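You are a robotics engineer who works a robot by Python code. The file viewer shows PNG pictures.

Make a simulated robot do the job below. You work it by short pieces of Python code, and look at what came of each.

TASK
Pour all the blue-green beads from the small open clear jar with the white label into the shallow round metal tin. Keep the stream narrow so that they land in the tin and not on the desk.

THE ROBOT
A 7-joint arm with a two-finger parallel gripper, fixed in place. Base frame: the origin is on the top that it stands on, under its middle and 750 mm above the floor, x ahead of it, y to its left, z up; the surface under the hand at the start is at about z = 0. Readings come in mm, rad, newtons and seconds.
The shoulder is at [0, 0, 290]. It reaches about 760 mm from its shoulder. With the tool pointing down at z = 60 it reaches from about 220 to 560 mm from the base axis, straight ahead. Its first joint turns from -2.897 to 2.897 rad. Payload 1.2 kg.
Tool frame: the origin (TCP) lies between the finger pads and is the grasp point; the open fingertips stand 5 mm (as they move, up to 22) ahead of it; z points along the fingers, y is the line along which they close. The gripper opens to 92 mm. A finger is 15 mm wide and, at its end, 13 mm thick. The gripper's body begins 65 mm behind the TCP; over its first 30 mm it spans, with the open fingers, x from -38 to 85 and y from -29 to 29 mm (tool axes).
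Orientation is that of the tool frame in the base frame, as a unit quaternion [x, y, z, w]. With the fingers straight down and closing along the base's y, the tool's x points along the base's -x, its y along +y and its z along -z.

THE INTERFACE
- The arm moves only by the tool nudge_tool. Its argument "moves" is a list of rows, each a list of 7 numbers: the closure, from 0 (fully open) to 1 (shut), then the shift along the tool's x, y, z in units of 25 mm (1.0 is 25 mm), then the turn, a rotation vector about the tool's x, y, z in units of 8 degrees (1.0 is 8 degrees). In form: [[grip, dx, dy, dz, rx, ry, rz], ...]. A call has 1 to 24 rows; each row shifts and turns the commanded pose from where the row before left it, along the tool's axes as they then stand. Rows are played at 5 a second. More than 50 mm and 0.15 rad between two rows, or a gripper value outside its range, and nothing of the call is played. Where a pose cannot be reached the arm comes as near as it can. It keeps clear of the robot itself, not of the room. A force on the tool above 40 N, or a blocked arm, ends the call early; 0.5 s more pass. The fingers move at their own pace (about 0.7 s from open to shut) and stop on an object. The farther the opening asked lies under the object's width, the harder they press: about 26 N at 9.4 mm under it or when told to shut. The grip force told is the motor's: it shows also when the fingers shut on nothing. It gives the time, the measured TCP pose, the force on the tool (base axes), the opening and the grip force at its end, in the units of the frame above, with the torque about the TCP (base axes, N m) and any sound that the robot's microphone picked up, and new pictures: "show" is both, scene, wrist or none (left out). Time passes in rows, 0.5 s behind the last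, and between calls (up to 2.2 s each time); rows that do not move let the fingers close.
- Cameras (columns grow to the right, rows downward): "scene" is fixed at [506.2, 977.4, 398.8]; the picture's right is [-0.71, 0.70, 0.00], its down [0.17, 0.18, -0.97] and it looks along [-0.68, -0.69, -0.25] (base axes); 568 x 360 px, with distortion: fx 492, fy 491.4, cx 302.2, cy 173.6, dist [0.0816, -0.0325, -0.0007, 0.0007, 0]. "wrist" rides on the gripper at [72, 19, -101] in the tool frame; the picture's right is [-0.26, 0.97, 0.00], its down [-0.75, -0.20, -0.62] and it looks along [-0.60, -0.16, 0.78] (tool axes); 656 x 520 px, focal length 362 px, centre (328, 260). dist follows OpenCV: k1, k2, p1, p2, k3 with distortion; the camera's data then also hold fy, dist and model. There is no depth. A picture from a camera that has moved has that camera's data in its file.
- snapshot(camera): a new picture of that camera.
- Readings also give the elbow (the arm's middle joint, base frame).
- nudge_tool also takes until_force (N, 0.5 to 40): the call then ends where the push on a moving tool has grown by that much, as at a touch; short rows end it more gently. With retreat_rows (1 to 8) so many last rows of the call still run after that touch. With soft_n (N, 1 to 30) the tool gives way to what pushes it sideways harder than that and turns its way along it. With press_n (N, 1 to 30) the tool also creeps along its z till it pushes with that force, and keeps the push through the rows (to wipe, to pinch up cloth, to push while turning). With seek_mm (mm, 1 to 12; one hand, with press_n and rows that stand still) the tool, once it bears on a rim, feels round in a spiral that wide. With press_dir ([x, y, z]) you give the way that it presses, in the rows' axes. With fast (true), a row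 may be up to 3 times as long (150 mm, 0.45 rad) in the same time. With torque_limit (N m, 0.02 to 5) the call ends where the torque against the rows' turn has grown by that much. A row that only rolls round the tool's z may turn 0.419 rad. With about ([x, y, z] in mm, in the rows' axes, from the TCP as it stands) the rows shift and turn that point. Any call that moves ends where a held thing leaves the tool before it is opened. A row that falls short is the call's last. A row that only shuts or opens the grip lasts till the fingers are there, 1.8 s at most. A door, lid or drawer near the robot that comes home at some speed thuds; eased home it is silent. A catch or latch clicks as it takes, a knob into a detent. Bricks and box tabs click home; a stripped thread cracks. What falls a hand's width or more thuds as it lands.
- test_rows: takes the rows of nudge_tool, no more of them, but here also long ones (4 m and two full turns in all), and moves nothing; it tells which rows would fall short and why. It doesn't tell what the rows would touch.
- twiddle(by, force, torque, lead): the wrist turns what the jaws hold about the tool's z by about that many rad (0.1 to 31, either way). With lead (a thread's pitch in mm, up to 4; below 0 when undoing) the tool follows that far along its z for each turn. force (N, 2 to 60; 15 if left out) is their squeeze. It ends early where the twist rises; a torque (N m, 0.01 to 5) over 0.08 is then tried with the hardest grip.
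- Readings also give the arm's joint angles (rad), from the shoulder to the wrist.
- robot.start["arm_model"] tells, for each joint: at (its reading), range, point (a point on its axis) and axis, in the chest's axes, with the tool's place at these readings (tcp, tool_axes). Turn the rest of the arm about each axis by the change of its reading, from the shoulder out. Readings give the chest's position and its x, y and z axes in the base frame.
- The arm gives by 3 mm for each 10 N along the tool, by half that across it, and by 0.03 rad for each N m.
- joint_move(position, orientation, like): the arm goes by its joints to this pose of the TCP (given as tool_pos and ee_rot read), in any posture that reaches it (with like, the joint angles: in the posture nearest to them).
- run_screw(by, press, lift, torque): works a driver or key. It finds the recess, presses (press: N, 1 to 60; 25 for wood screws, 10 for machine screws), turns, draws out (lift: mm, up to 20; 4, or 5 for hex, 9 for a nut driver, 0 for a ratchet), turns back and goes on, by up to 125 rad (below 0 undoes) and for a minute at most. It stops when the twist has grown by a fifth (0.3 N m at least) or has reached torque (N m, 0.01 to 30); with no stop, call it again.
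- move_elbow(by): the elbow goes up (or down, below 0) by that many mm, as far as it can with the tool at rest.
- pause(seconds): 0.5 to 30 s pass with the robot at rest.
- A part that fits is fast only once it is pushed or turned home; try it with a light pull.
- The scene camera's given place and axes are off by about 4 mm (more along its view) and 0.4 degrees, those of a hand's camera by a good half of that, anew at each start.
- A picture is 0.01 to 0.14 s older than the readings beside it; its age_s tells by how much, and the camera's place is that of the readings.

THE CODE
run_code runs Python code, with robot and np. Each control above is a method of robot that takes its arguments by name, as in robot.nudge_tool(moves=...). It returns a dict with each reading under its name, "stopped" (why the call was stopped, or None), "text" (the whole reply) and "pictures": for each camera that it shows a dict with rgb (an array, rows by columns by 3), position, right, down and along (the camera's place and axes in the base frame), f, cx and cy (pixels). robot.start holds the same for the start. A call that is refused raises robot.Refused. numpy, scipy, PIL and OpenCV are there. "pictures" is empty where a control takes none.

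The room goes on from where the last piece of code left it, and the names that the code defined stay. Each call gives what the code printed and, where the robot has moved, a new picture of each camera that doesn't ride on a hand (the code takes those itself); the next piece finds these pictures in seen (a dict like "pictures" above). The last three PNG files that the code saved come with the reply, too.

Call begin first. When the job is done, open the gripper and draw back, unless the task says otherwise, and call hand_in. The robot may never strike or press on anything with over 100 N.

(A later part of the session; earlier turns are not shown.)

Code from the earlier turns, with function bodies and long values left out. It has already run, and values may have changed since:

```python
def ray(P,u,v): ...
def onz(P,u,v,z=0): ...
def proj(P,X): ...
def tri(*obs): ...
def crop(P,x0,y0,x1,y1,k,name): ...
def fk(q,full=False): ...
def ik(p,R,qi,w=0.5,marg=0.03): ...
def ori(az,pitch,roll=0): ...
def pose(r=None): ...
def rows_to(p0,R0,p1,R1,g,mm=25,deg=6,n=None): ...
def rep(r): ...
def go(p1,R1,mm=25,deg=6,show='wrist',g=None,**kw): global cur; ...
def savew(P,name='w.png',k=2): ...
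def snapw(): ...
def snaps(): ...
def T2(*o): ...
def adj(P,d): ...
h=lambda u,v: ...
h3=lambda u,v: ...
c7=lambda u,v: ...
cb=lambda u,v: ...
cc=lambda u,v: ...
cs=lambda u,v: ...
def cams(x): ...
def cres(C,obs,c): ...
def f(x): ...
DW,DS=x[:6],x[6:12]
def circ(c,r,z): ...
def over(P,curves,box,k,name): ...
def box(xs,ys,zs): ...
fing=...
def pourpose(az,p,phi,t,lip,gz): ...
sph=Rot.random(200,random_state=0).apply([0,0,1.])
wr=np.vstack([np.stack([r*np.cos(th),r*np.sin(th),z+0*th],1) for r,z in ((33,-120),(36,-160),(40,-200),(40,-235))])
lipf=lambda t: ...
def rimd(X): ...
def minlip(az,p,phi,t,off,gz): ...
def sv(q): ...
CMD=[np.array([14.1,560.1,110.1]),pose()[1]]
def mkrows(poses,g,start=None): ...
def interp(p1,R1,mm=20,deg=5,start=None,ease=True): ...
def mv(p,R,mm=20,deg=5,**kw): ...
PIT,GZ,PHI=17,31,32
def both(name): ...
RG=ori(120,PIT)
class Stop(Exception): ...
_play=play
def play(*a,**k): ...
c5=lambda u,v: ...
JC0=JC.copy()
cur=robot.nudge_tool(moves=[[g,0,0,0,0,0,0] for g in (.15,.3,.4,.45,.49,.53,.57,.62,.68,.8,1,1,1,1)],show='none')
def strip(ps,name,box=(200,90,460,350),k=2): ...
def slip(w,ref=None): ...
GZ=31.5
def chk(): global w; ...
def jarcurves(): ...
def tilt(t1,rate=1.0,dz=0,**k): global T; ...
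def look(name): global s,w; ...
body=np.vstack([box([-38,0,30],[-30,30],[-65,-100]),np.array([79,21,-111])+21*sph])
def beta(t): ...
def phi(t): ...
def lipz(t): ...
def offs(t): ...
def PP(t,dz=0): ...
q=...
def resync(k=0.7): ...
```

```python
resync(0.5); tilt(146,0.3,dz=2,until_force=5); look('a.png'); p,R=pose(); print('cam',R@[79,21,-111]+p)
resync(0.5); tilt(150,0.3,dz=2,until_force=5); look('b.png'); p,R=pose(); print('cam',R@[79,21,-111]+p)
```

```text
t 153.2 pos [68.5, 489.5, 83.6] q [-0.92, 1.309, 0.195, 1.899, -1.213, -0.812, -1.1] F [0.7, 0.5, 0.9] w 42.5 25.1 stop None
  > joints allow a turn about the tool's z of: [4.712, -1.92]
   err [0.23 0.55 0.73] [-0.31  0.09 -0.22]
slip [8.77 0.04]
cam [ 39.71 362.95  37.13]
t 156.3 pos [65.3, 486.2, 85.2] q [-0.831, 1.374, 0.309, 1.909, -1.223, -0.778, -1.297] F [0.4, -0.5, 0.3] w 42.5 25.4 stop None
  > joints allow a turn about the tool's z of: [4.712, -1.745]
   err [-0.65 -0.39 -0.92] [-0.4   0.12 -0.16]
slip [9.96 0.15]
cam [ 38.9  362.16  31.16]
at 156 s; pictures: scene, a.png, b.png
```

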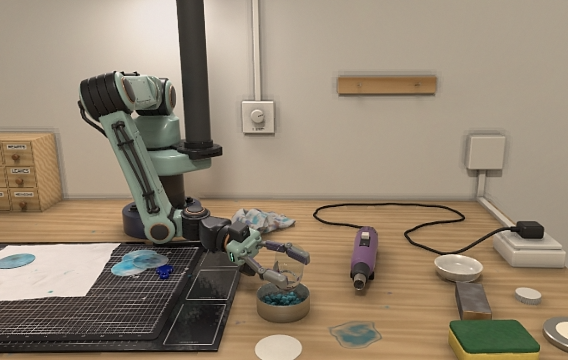

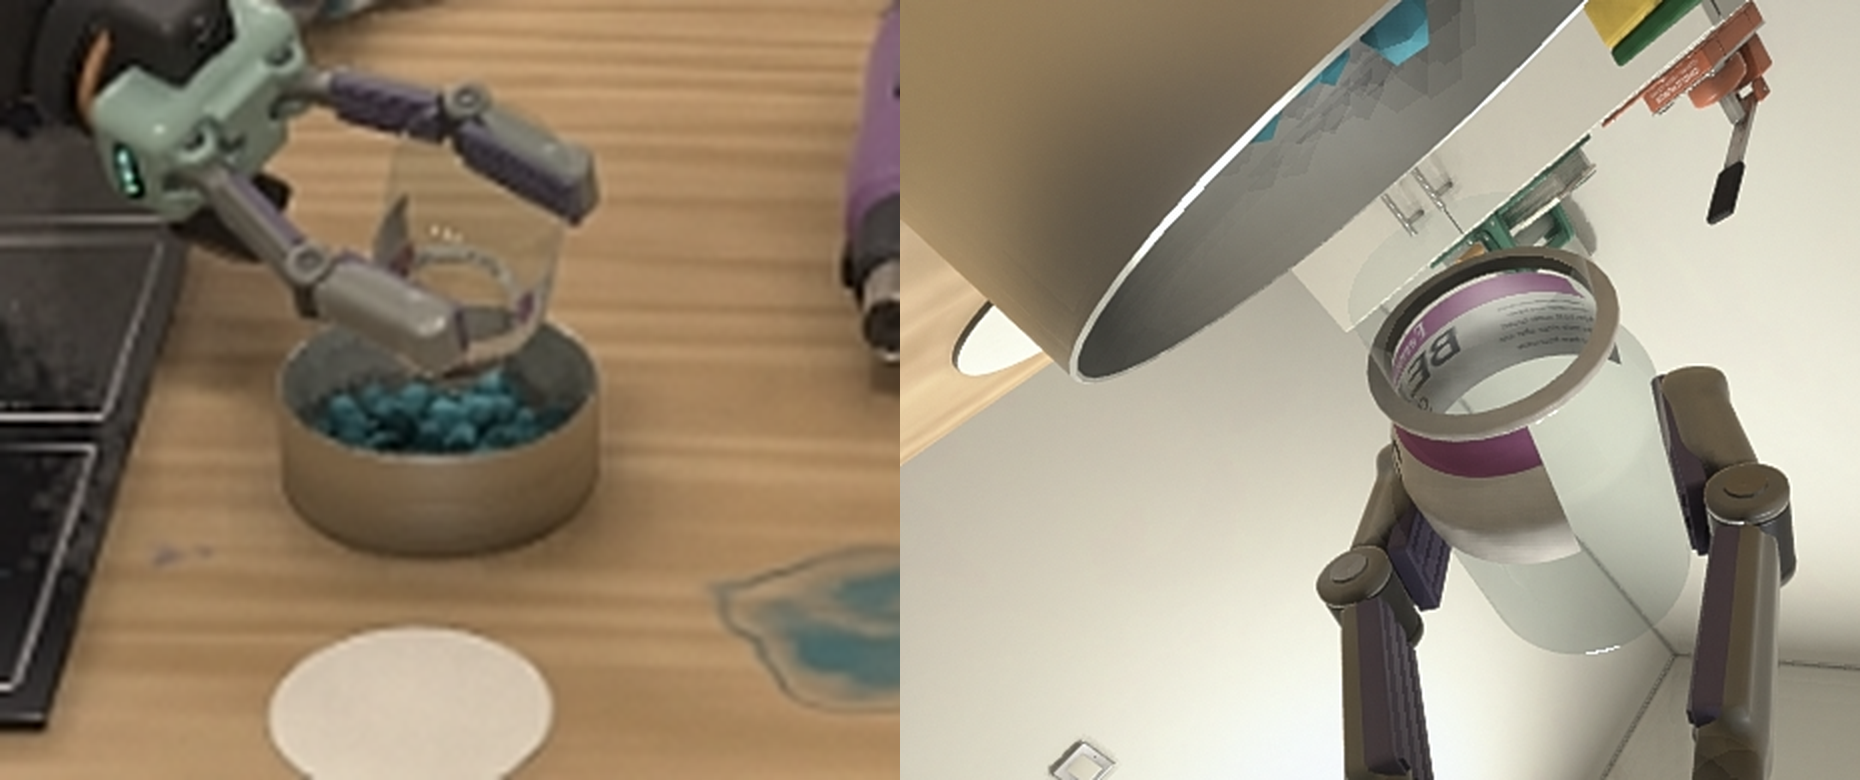

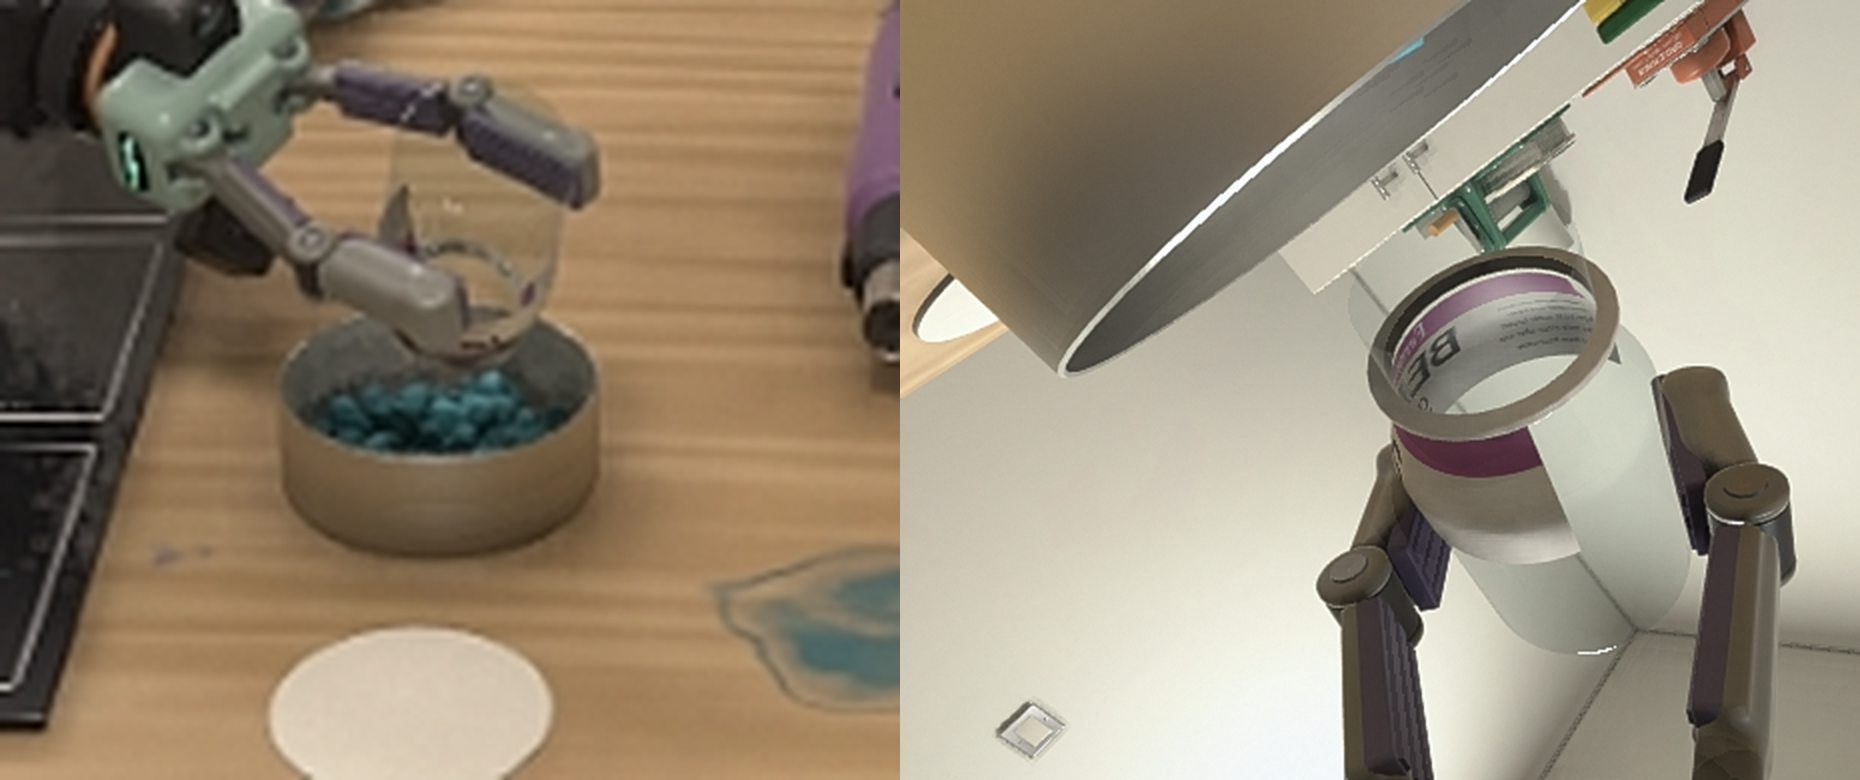

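```python
resync(0.5); mv(*PP(150,20)[:2],4)
tilt(100,2.2,dz=20); look('a.png')
tilt(0,3,dz=20)
s,w=both('b.png')
```

```text
t 158.0 pos [64.8, 485.6, 103.6] q [-0.824, 1.307, 0.321, 1.957, -1.196, -0.789, -1.265] F [-0.1, 0.9, -0.5] w 42.5 25.4 stop None
  > joints allow a turn about the tool's z of: [4.712, -1.745]
   err [-1.15 -0.99 -0.52] [-0.4   0.12 -0.16]
t 163.0 pos [93.6, 504.5, 81.8] q [-0.75, 1.14, 0.403, 1.772, -0.611, -0.269, 0.07] F [0.4, -0.1, -0.5] w 42.5 25.5 stop None
  > joints allow a turn about the tool's z of: [3.665, -3.316]
   err [ 0.13 -1.51  0.88] [-0.12 -0.2  -0.15]
slip [1.85 0.14]
t 170.5 pos [84.5, 463.9, 123.7] q [-0.332, 1.312, 0.829, 1.833, -0.485, 0.134, 1.614] F [0.1, 0.3, -0.4] w 42.5 25.1 stop None
  > joints allow a turn about the tool's z of: [1.92, -4.887]
   err [ 0.47 -0.59  0.6 ] [-0.12  0.14 -0.38]
at 171 s; pictures: scene, a.png, b.png
```

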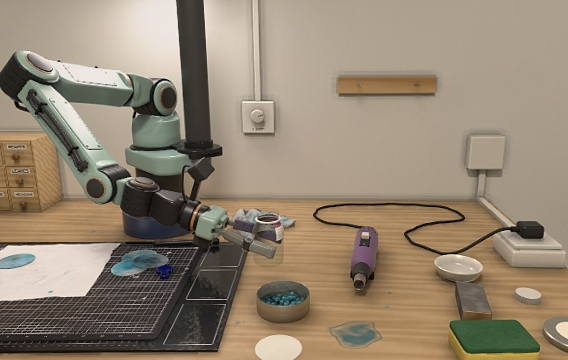

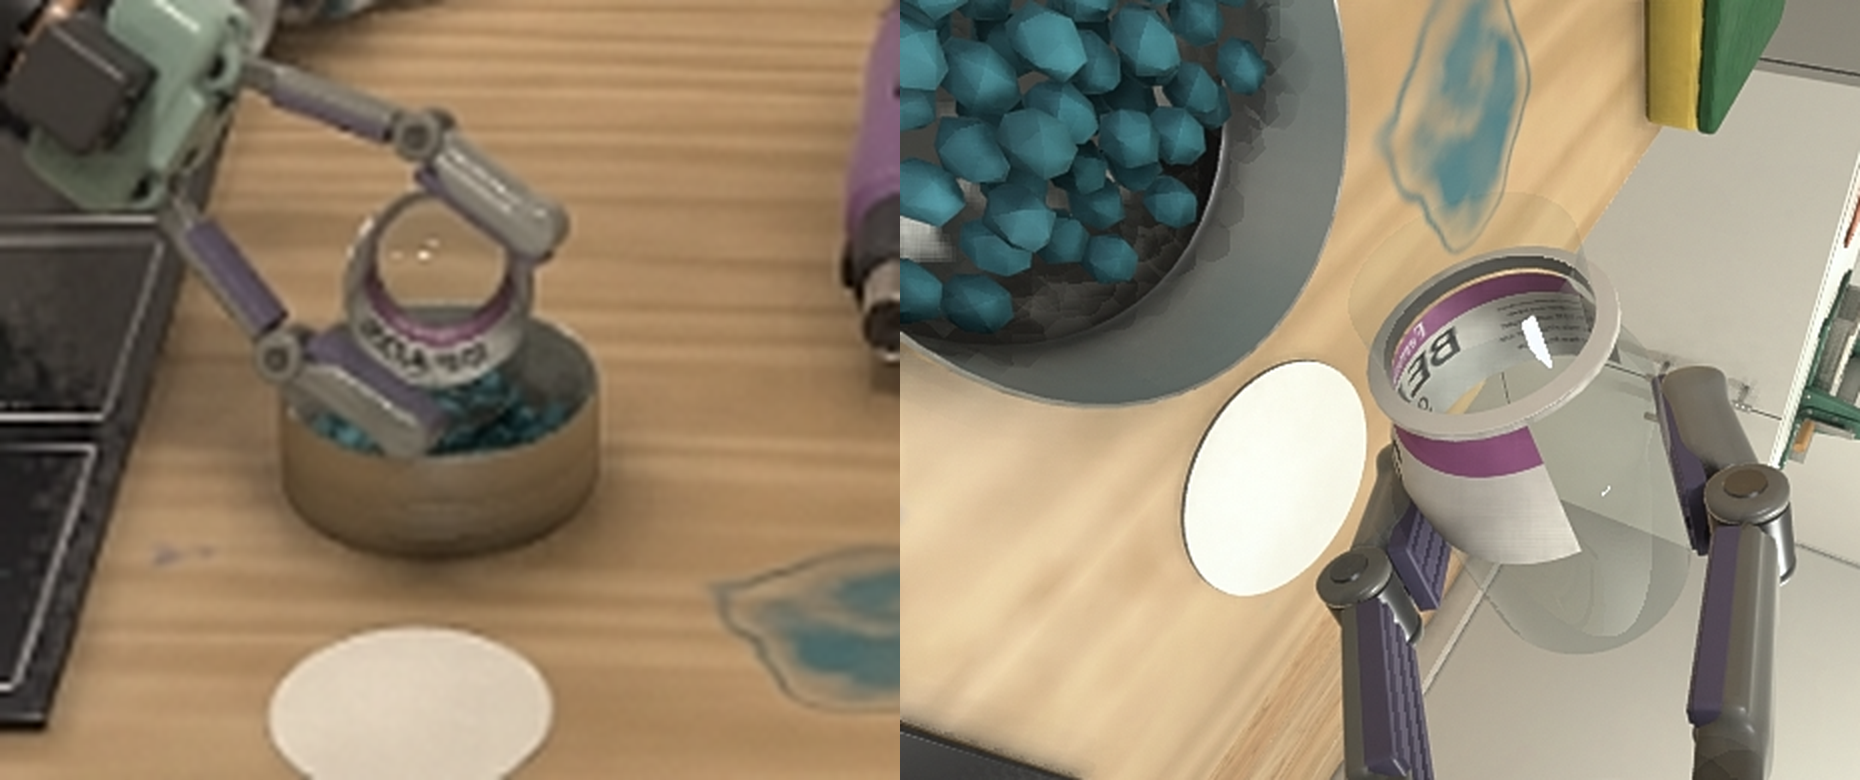

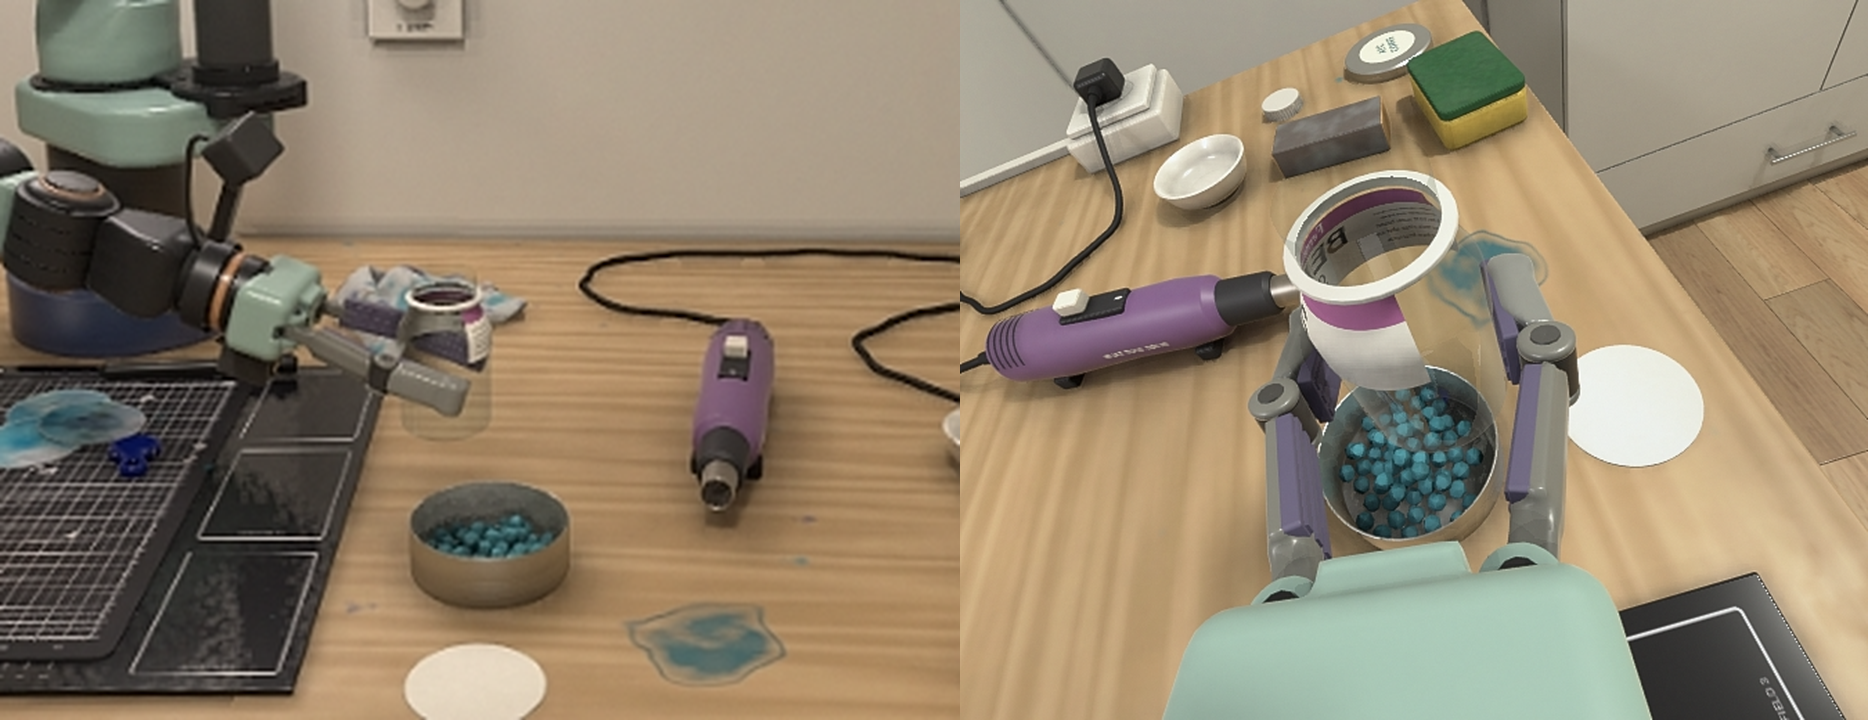

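```python
resync(0.5)
PB=np.r_[JC0+[0.5,-1.5],32.0]
mv([45,575,100],RG,12,4); mv(PB+[0,0,30],RG,10); resync(0.6); mv(PB+[0,0,6],RG,5); resync(0.6)
ok=_play(interp(PB-[0,0,4],RG,0.6,ease=False),until_force=2.5)
r=robot.pause(seconds=1); rep(r); cur=r
s,w=both('a.png')
```

```text
t 173.9 pos [44.2, 574.8, 97.8] q [-0.661, 1.482, 0.906, 1.463, -0.349, -0.009, 1.737] F [0.2, 0.3, -0.6] w 42.5 25.0 stop None
  > joints allow a turn about the tool's z of: [1.92, -4.887]
   err [-0.8 -0.2 -2.2] [-0.19 -0.21 -0.45]
t 177.1 pos [12.3, 650.6, 59.9] q [-0.965, 1.691, 0.955, 0.908, -0.307, 0.169, 1.794] F [-0.5, 0.3, 0.2] w 42.5 25.4 stop None
  > joints allow a turn about the tool's z of: [2.094, -3.142]
   err [-0.79  0.42 -2.1 ] [-0.27 -0.16 -0.39]
t 178.9 pos [14.3, 648.4, 37.2] q [-0.99, 1.758, 0.953, 0.824, -0.333, 0.201, 1.777] F [-0.5, 0.0, -0.4] w 42.5 25.4 stop None
  > joints allow a turn about the tool's z of: [2.094, -3.142]
   err [ 1.21 -1.78 -0.8 ] [-0.27 -0.16 -0.39]
t 182.5 pos [13.9, 650.0, 31.7] q [-1.004, 1.778, 0.956, 0.787, -0.34, 0.216, 1.773] F [-0.6, -0.8, 0.4] w 42.5 25.2 stop stopped in row 15: the force on the tool changed by as much as was asked; the commanded pose now lies on the row's line, as far along as the tool got
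  > joints allow a turn about the tool's z of: [2.094, -3.142]
  > stopped in row 15: the force on the tool changed by as much as was asked; the commanded pose now lies on the row's line, as far along as the tool got
t 183.5 pos [13.9, 650.0, 31.7] q [-1.004, 1.778, 0.956, 0.787, -0.34, 0.216, 1.773] F [0.0, 0.8, 0.8] w 42.5 25.2 stop None
  > mean force: [-0.23, 0.26, 0.67]
at 184 s; pictures: scene, a.png
```

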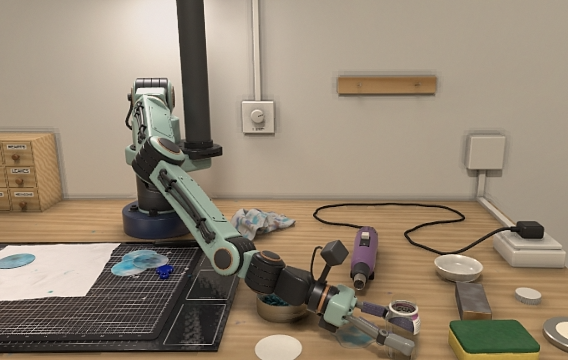

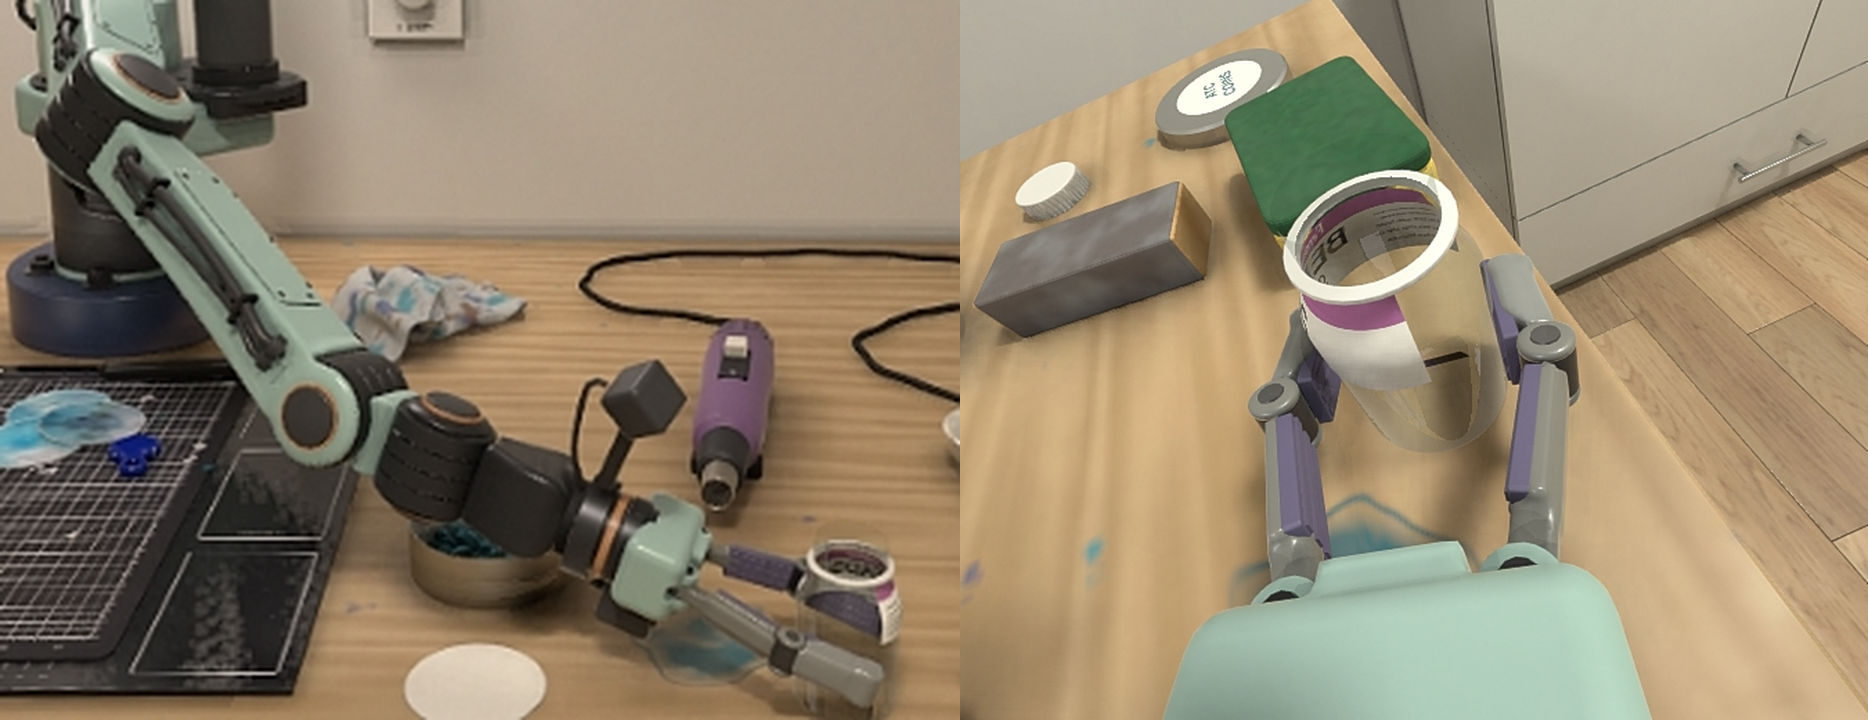

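```python
cur=robot.nudge_tool(moves=[[g,0,0,0,0,0,0] for g in (.6,.55,.5,.45,.38,.3,.2,.1,0,0,0)],show='none'); rep(cur); G=0.0
p=CMD[0].copy()
mv(p-RG[:,2]*55+[0,0,5],RG,8); mv(CMD[0]+[0,0,80],RG,15)
mv([45,510,170],ori(100,50),25,6)
wa=adj(snapw(),DW); savew(wa,'a.png')
mv([60,430,250],ori(100,55),25,6)
wb=adj(snapw(),DW); savew(wb,'b.png')
s=adj(snaps(),DS); savew(s,'c.png',3)
```

```text
t 187.5 pos [14.1, 650.0, 31.4] q [-1.004, 1.778, 0.956, 0.787, -0.34, 0.216, 1.773] F [-0.4, 0.1, 0.0] w 91.5 0.0 stop None
  > mean force: [-0.06, 0.03, -0.07]
  > joints allow a turn about the tool's z of: [2.094, -3.142]
t 190.0 pos [40.4, 603.2, 53.7] q [-0.78, 1.642, 0.904, 1.185, -0.365, 0.094, 1.714] F [-0.2, 0.2, -0.5] w 91.5 0.1 stop None
  > joints allow a turn about the tool's z of: [1.92, -4.014]
   err [ 0.2  -1.25  0.92] [-0.06 -0.15  0.1 ]
t 191.9 pos [41.1, 604.2, 132.7] q [-0.719, 1.445, 0.977, 1.358, -0.265, 0.059, 1.805] F [-1.3, 0.2, -0.4] w 91.5 0.1 stop None
  > joints allow a turn about the tool's z of: [1.92, -4.538]
   err [ 0.9  -0.25 -0.08] [-0.12 -0.12  0.02]
t 194.3 pos [45.8, 510.3, 171.6] q [-0.71, 0.922, 1.093, 1.792, 0.485, 0.009, 2.466] F [0.1, -0.1, 0.4] w 91.5 0.0 stop None
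  > joints allow a turn about the tool's z of: [0.873, -5.76]
   err [0.8 0.3 1.6] [-0.15 -0.27  0.18]
t 196.1 pos [58.9, 430.7, 250.5] q [-0.368, 0.595, 1.333, 2.004, 0.433, 0.279, 2.59] F [-0.8, -0.8, 0.4] w 91.5 0.0 stop None
  > joints allow a turn about the tool's z of: [0.524, -5.76]
   err [-1.1  0.7  0.5] [-0.23 -0.06  0.11]
at 196 s; pictures: scene, a.png, b.png, c.png
```

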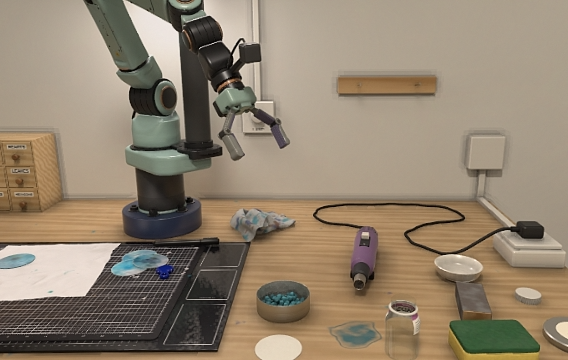

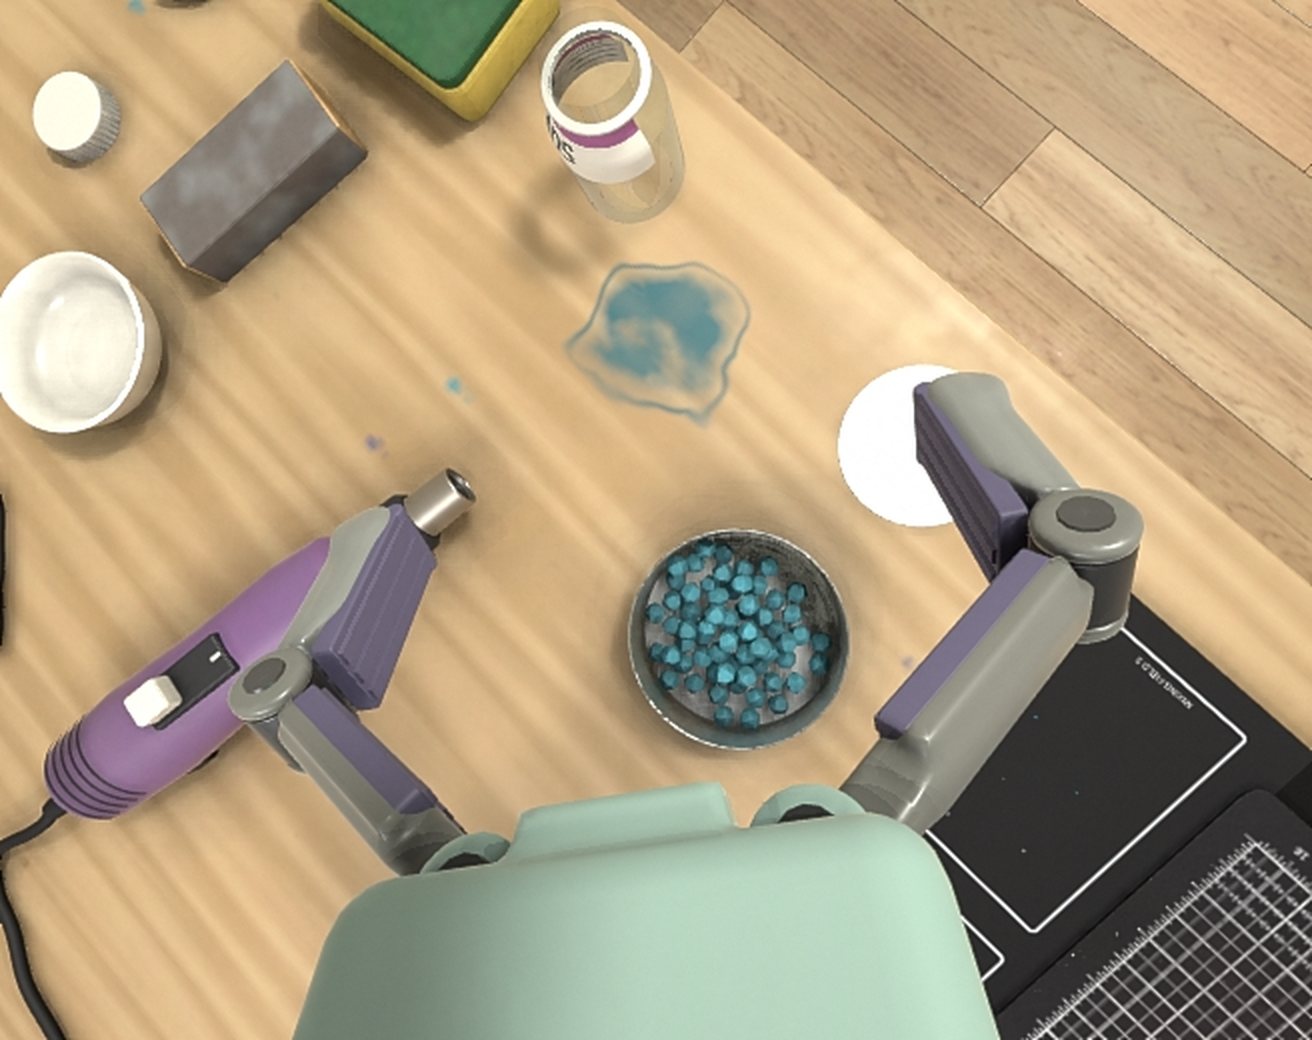

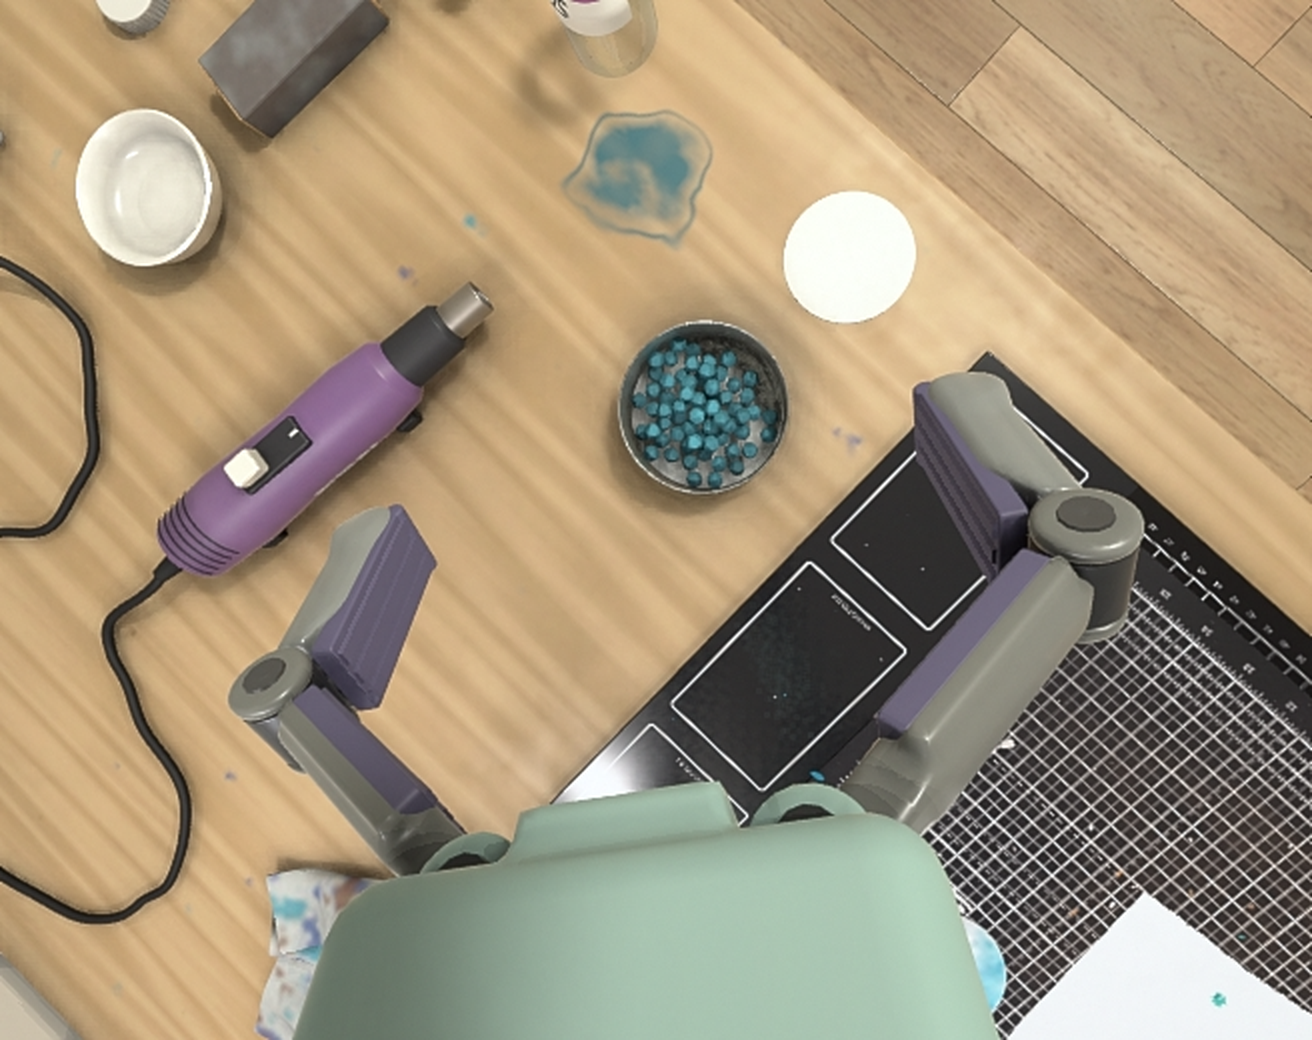

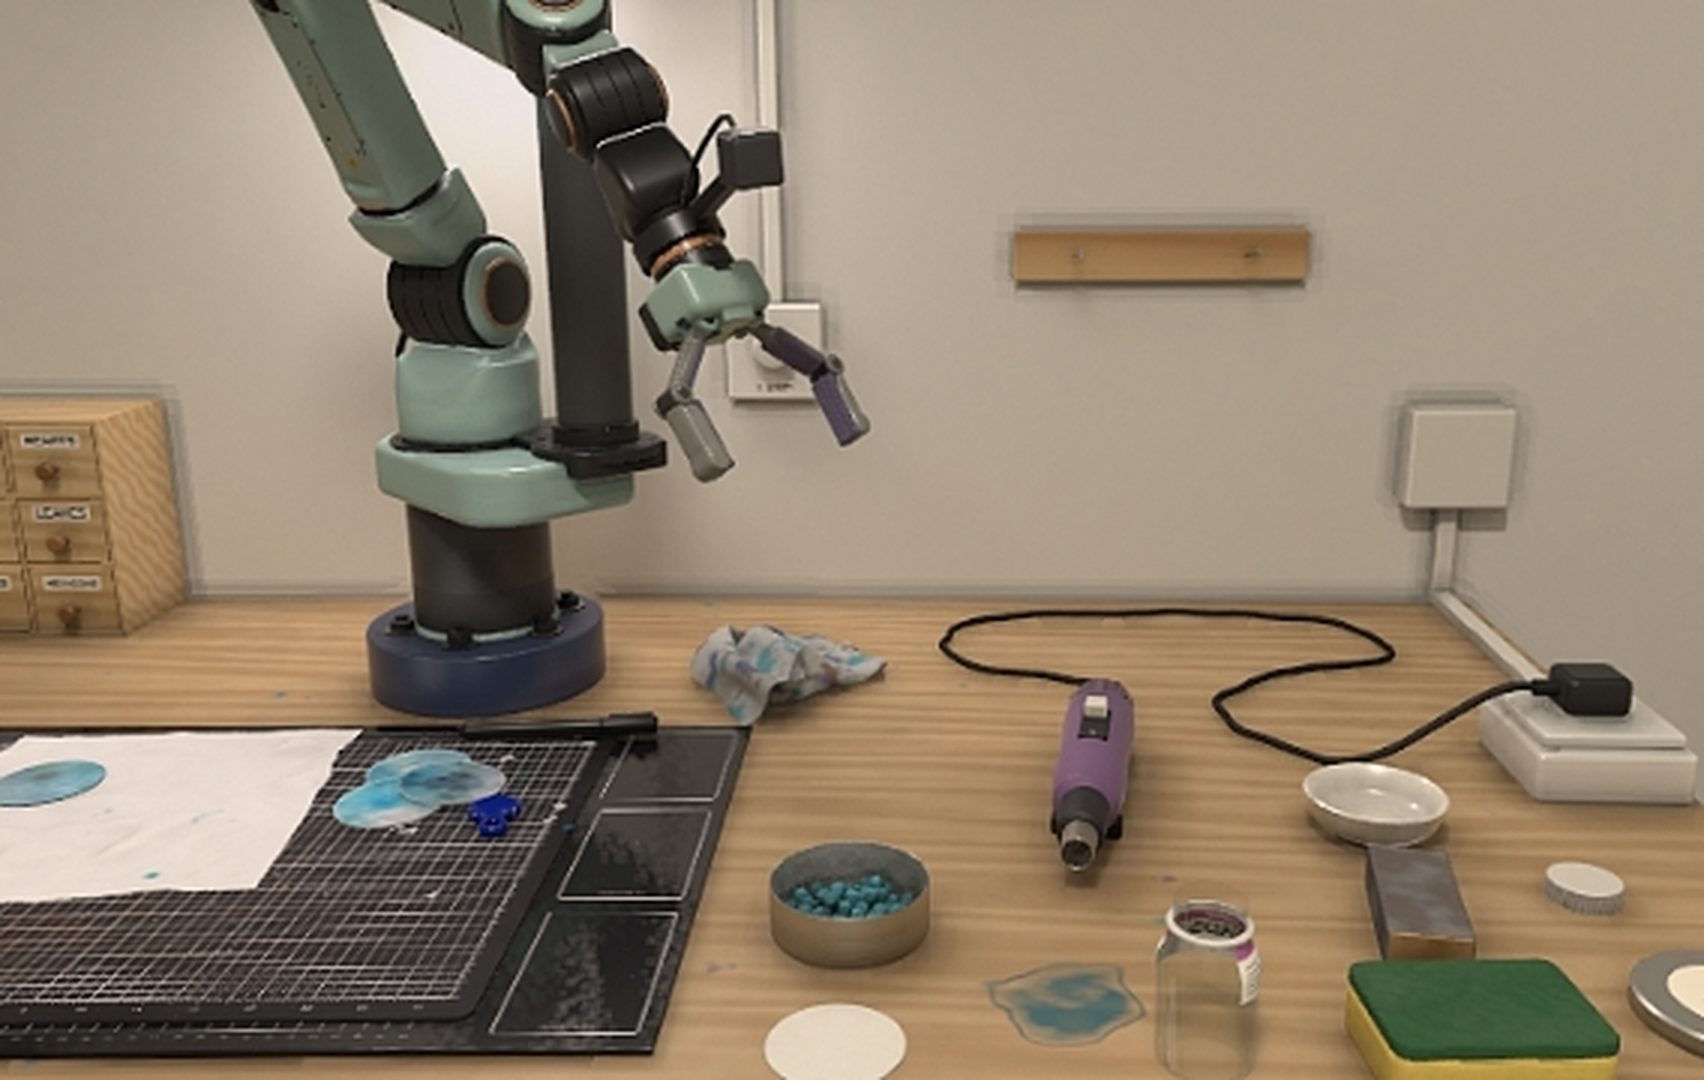

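Request:
hand_in()

```text
Handed in.
```

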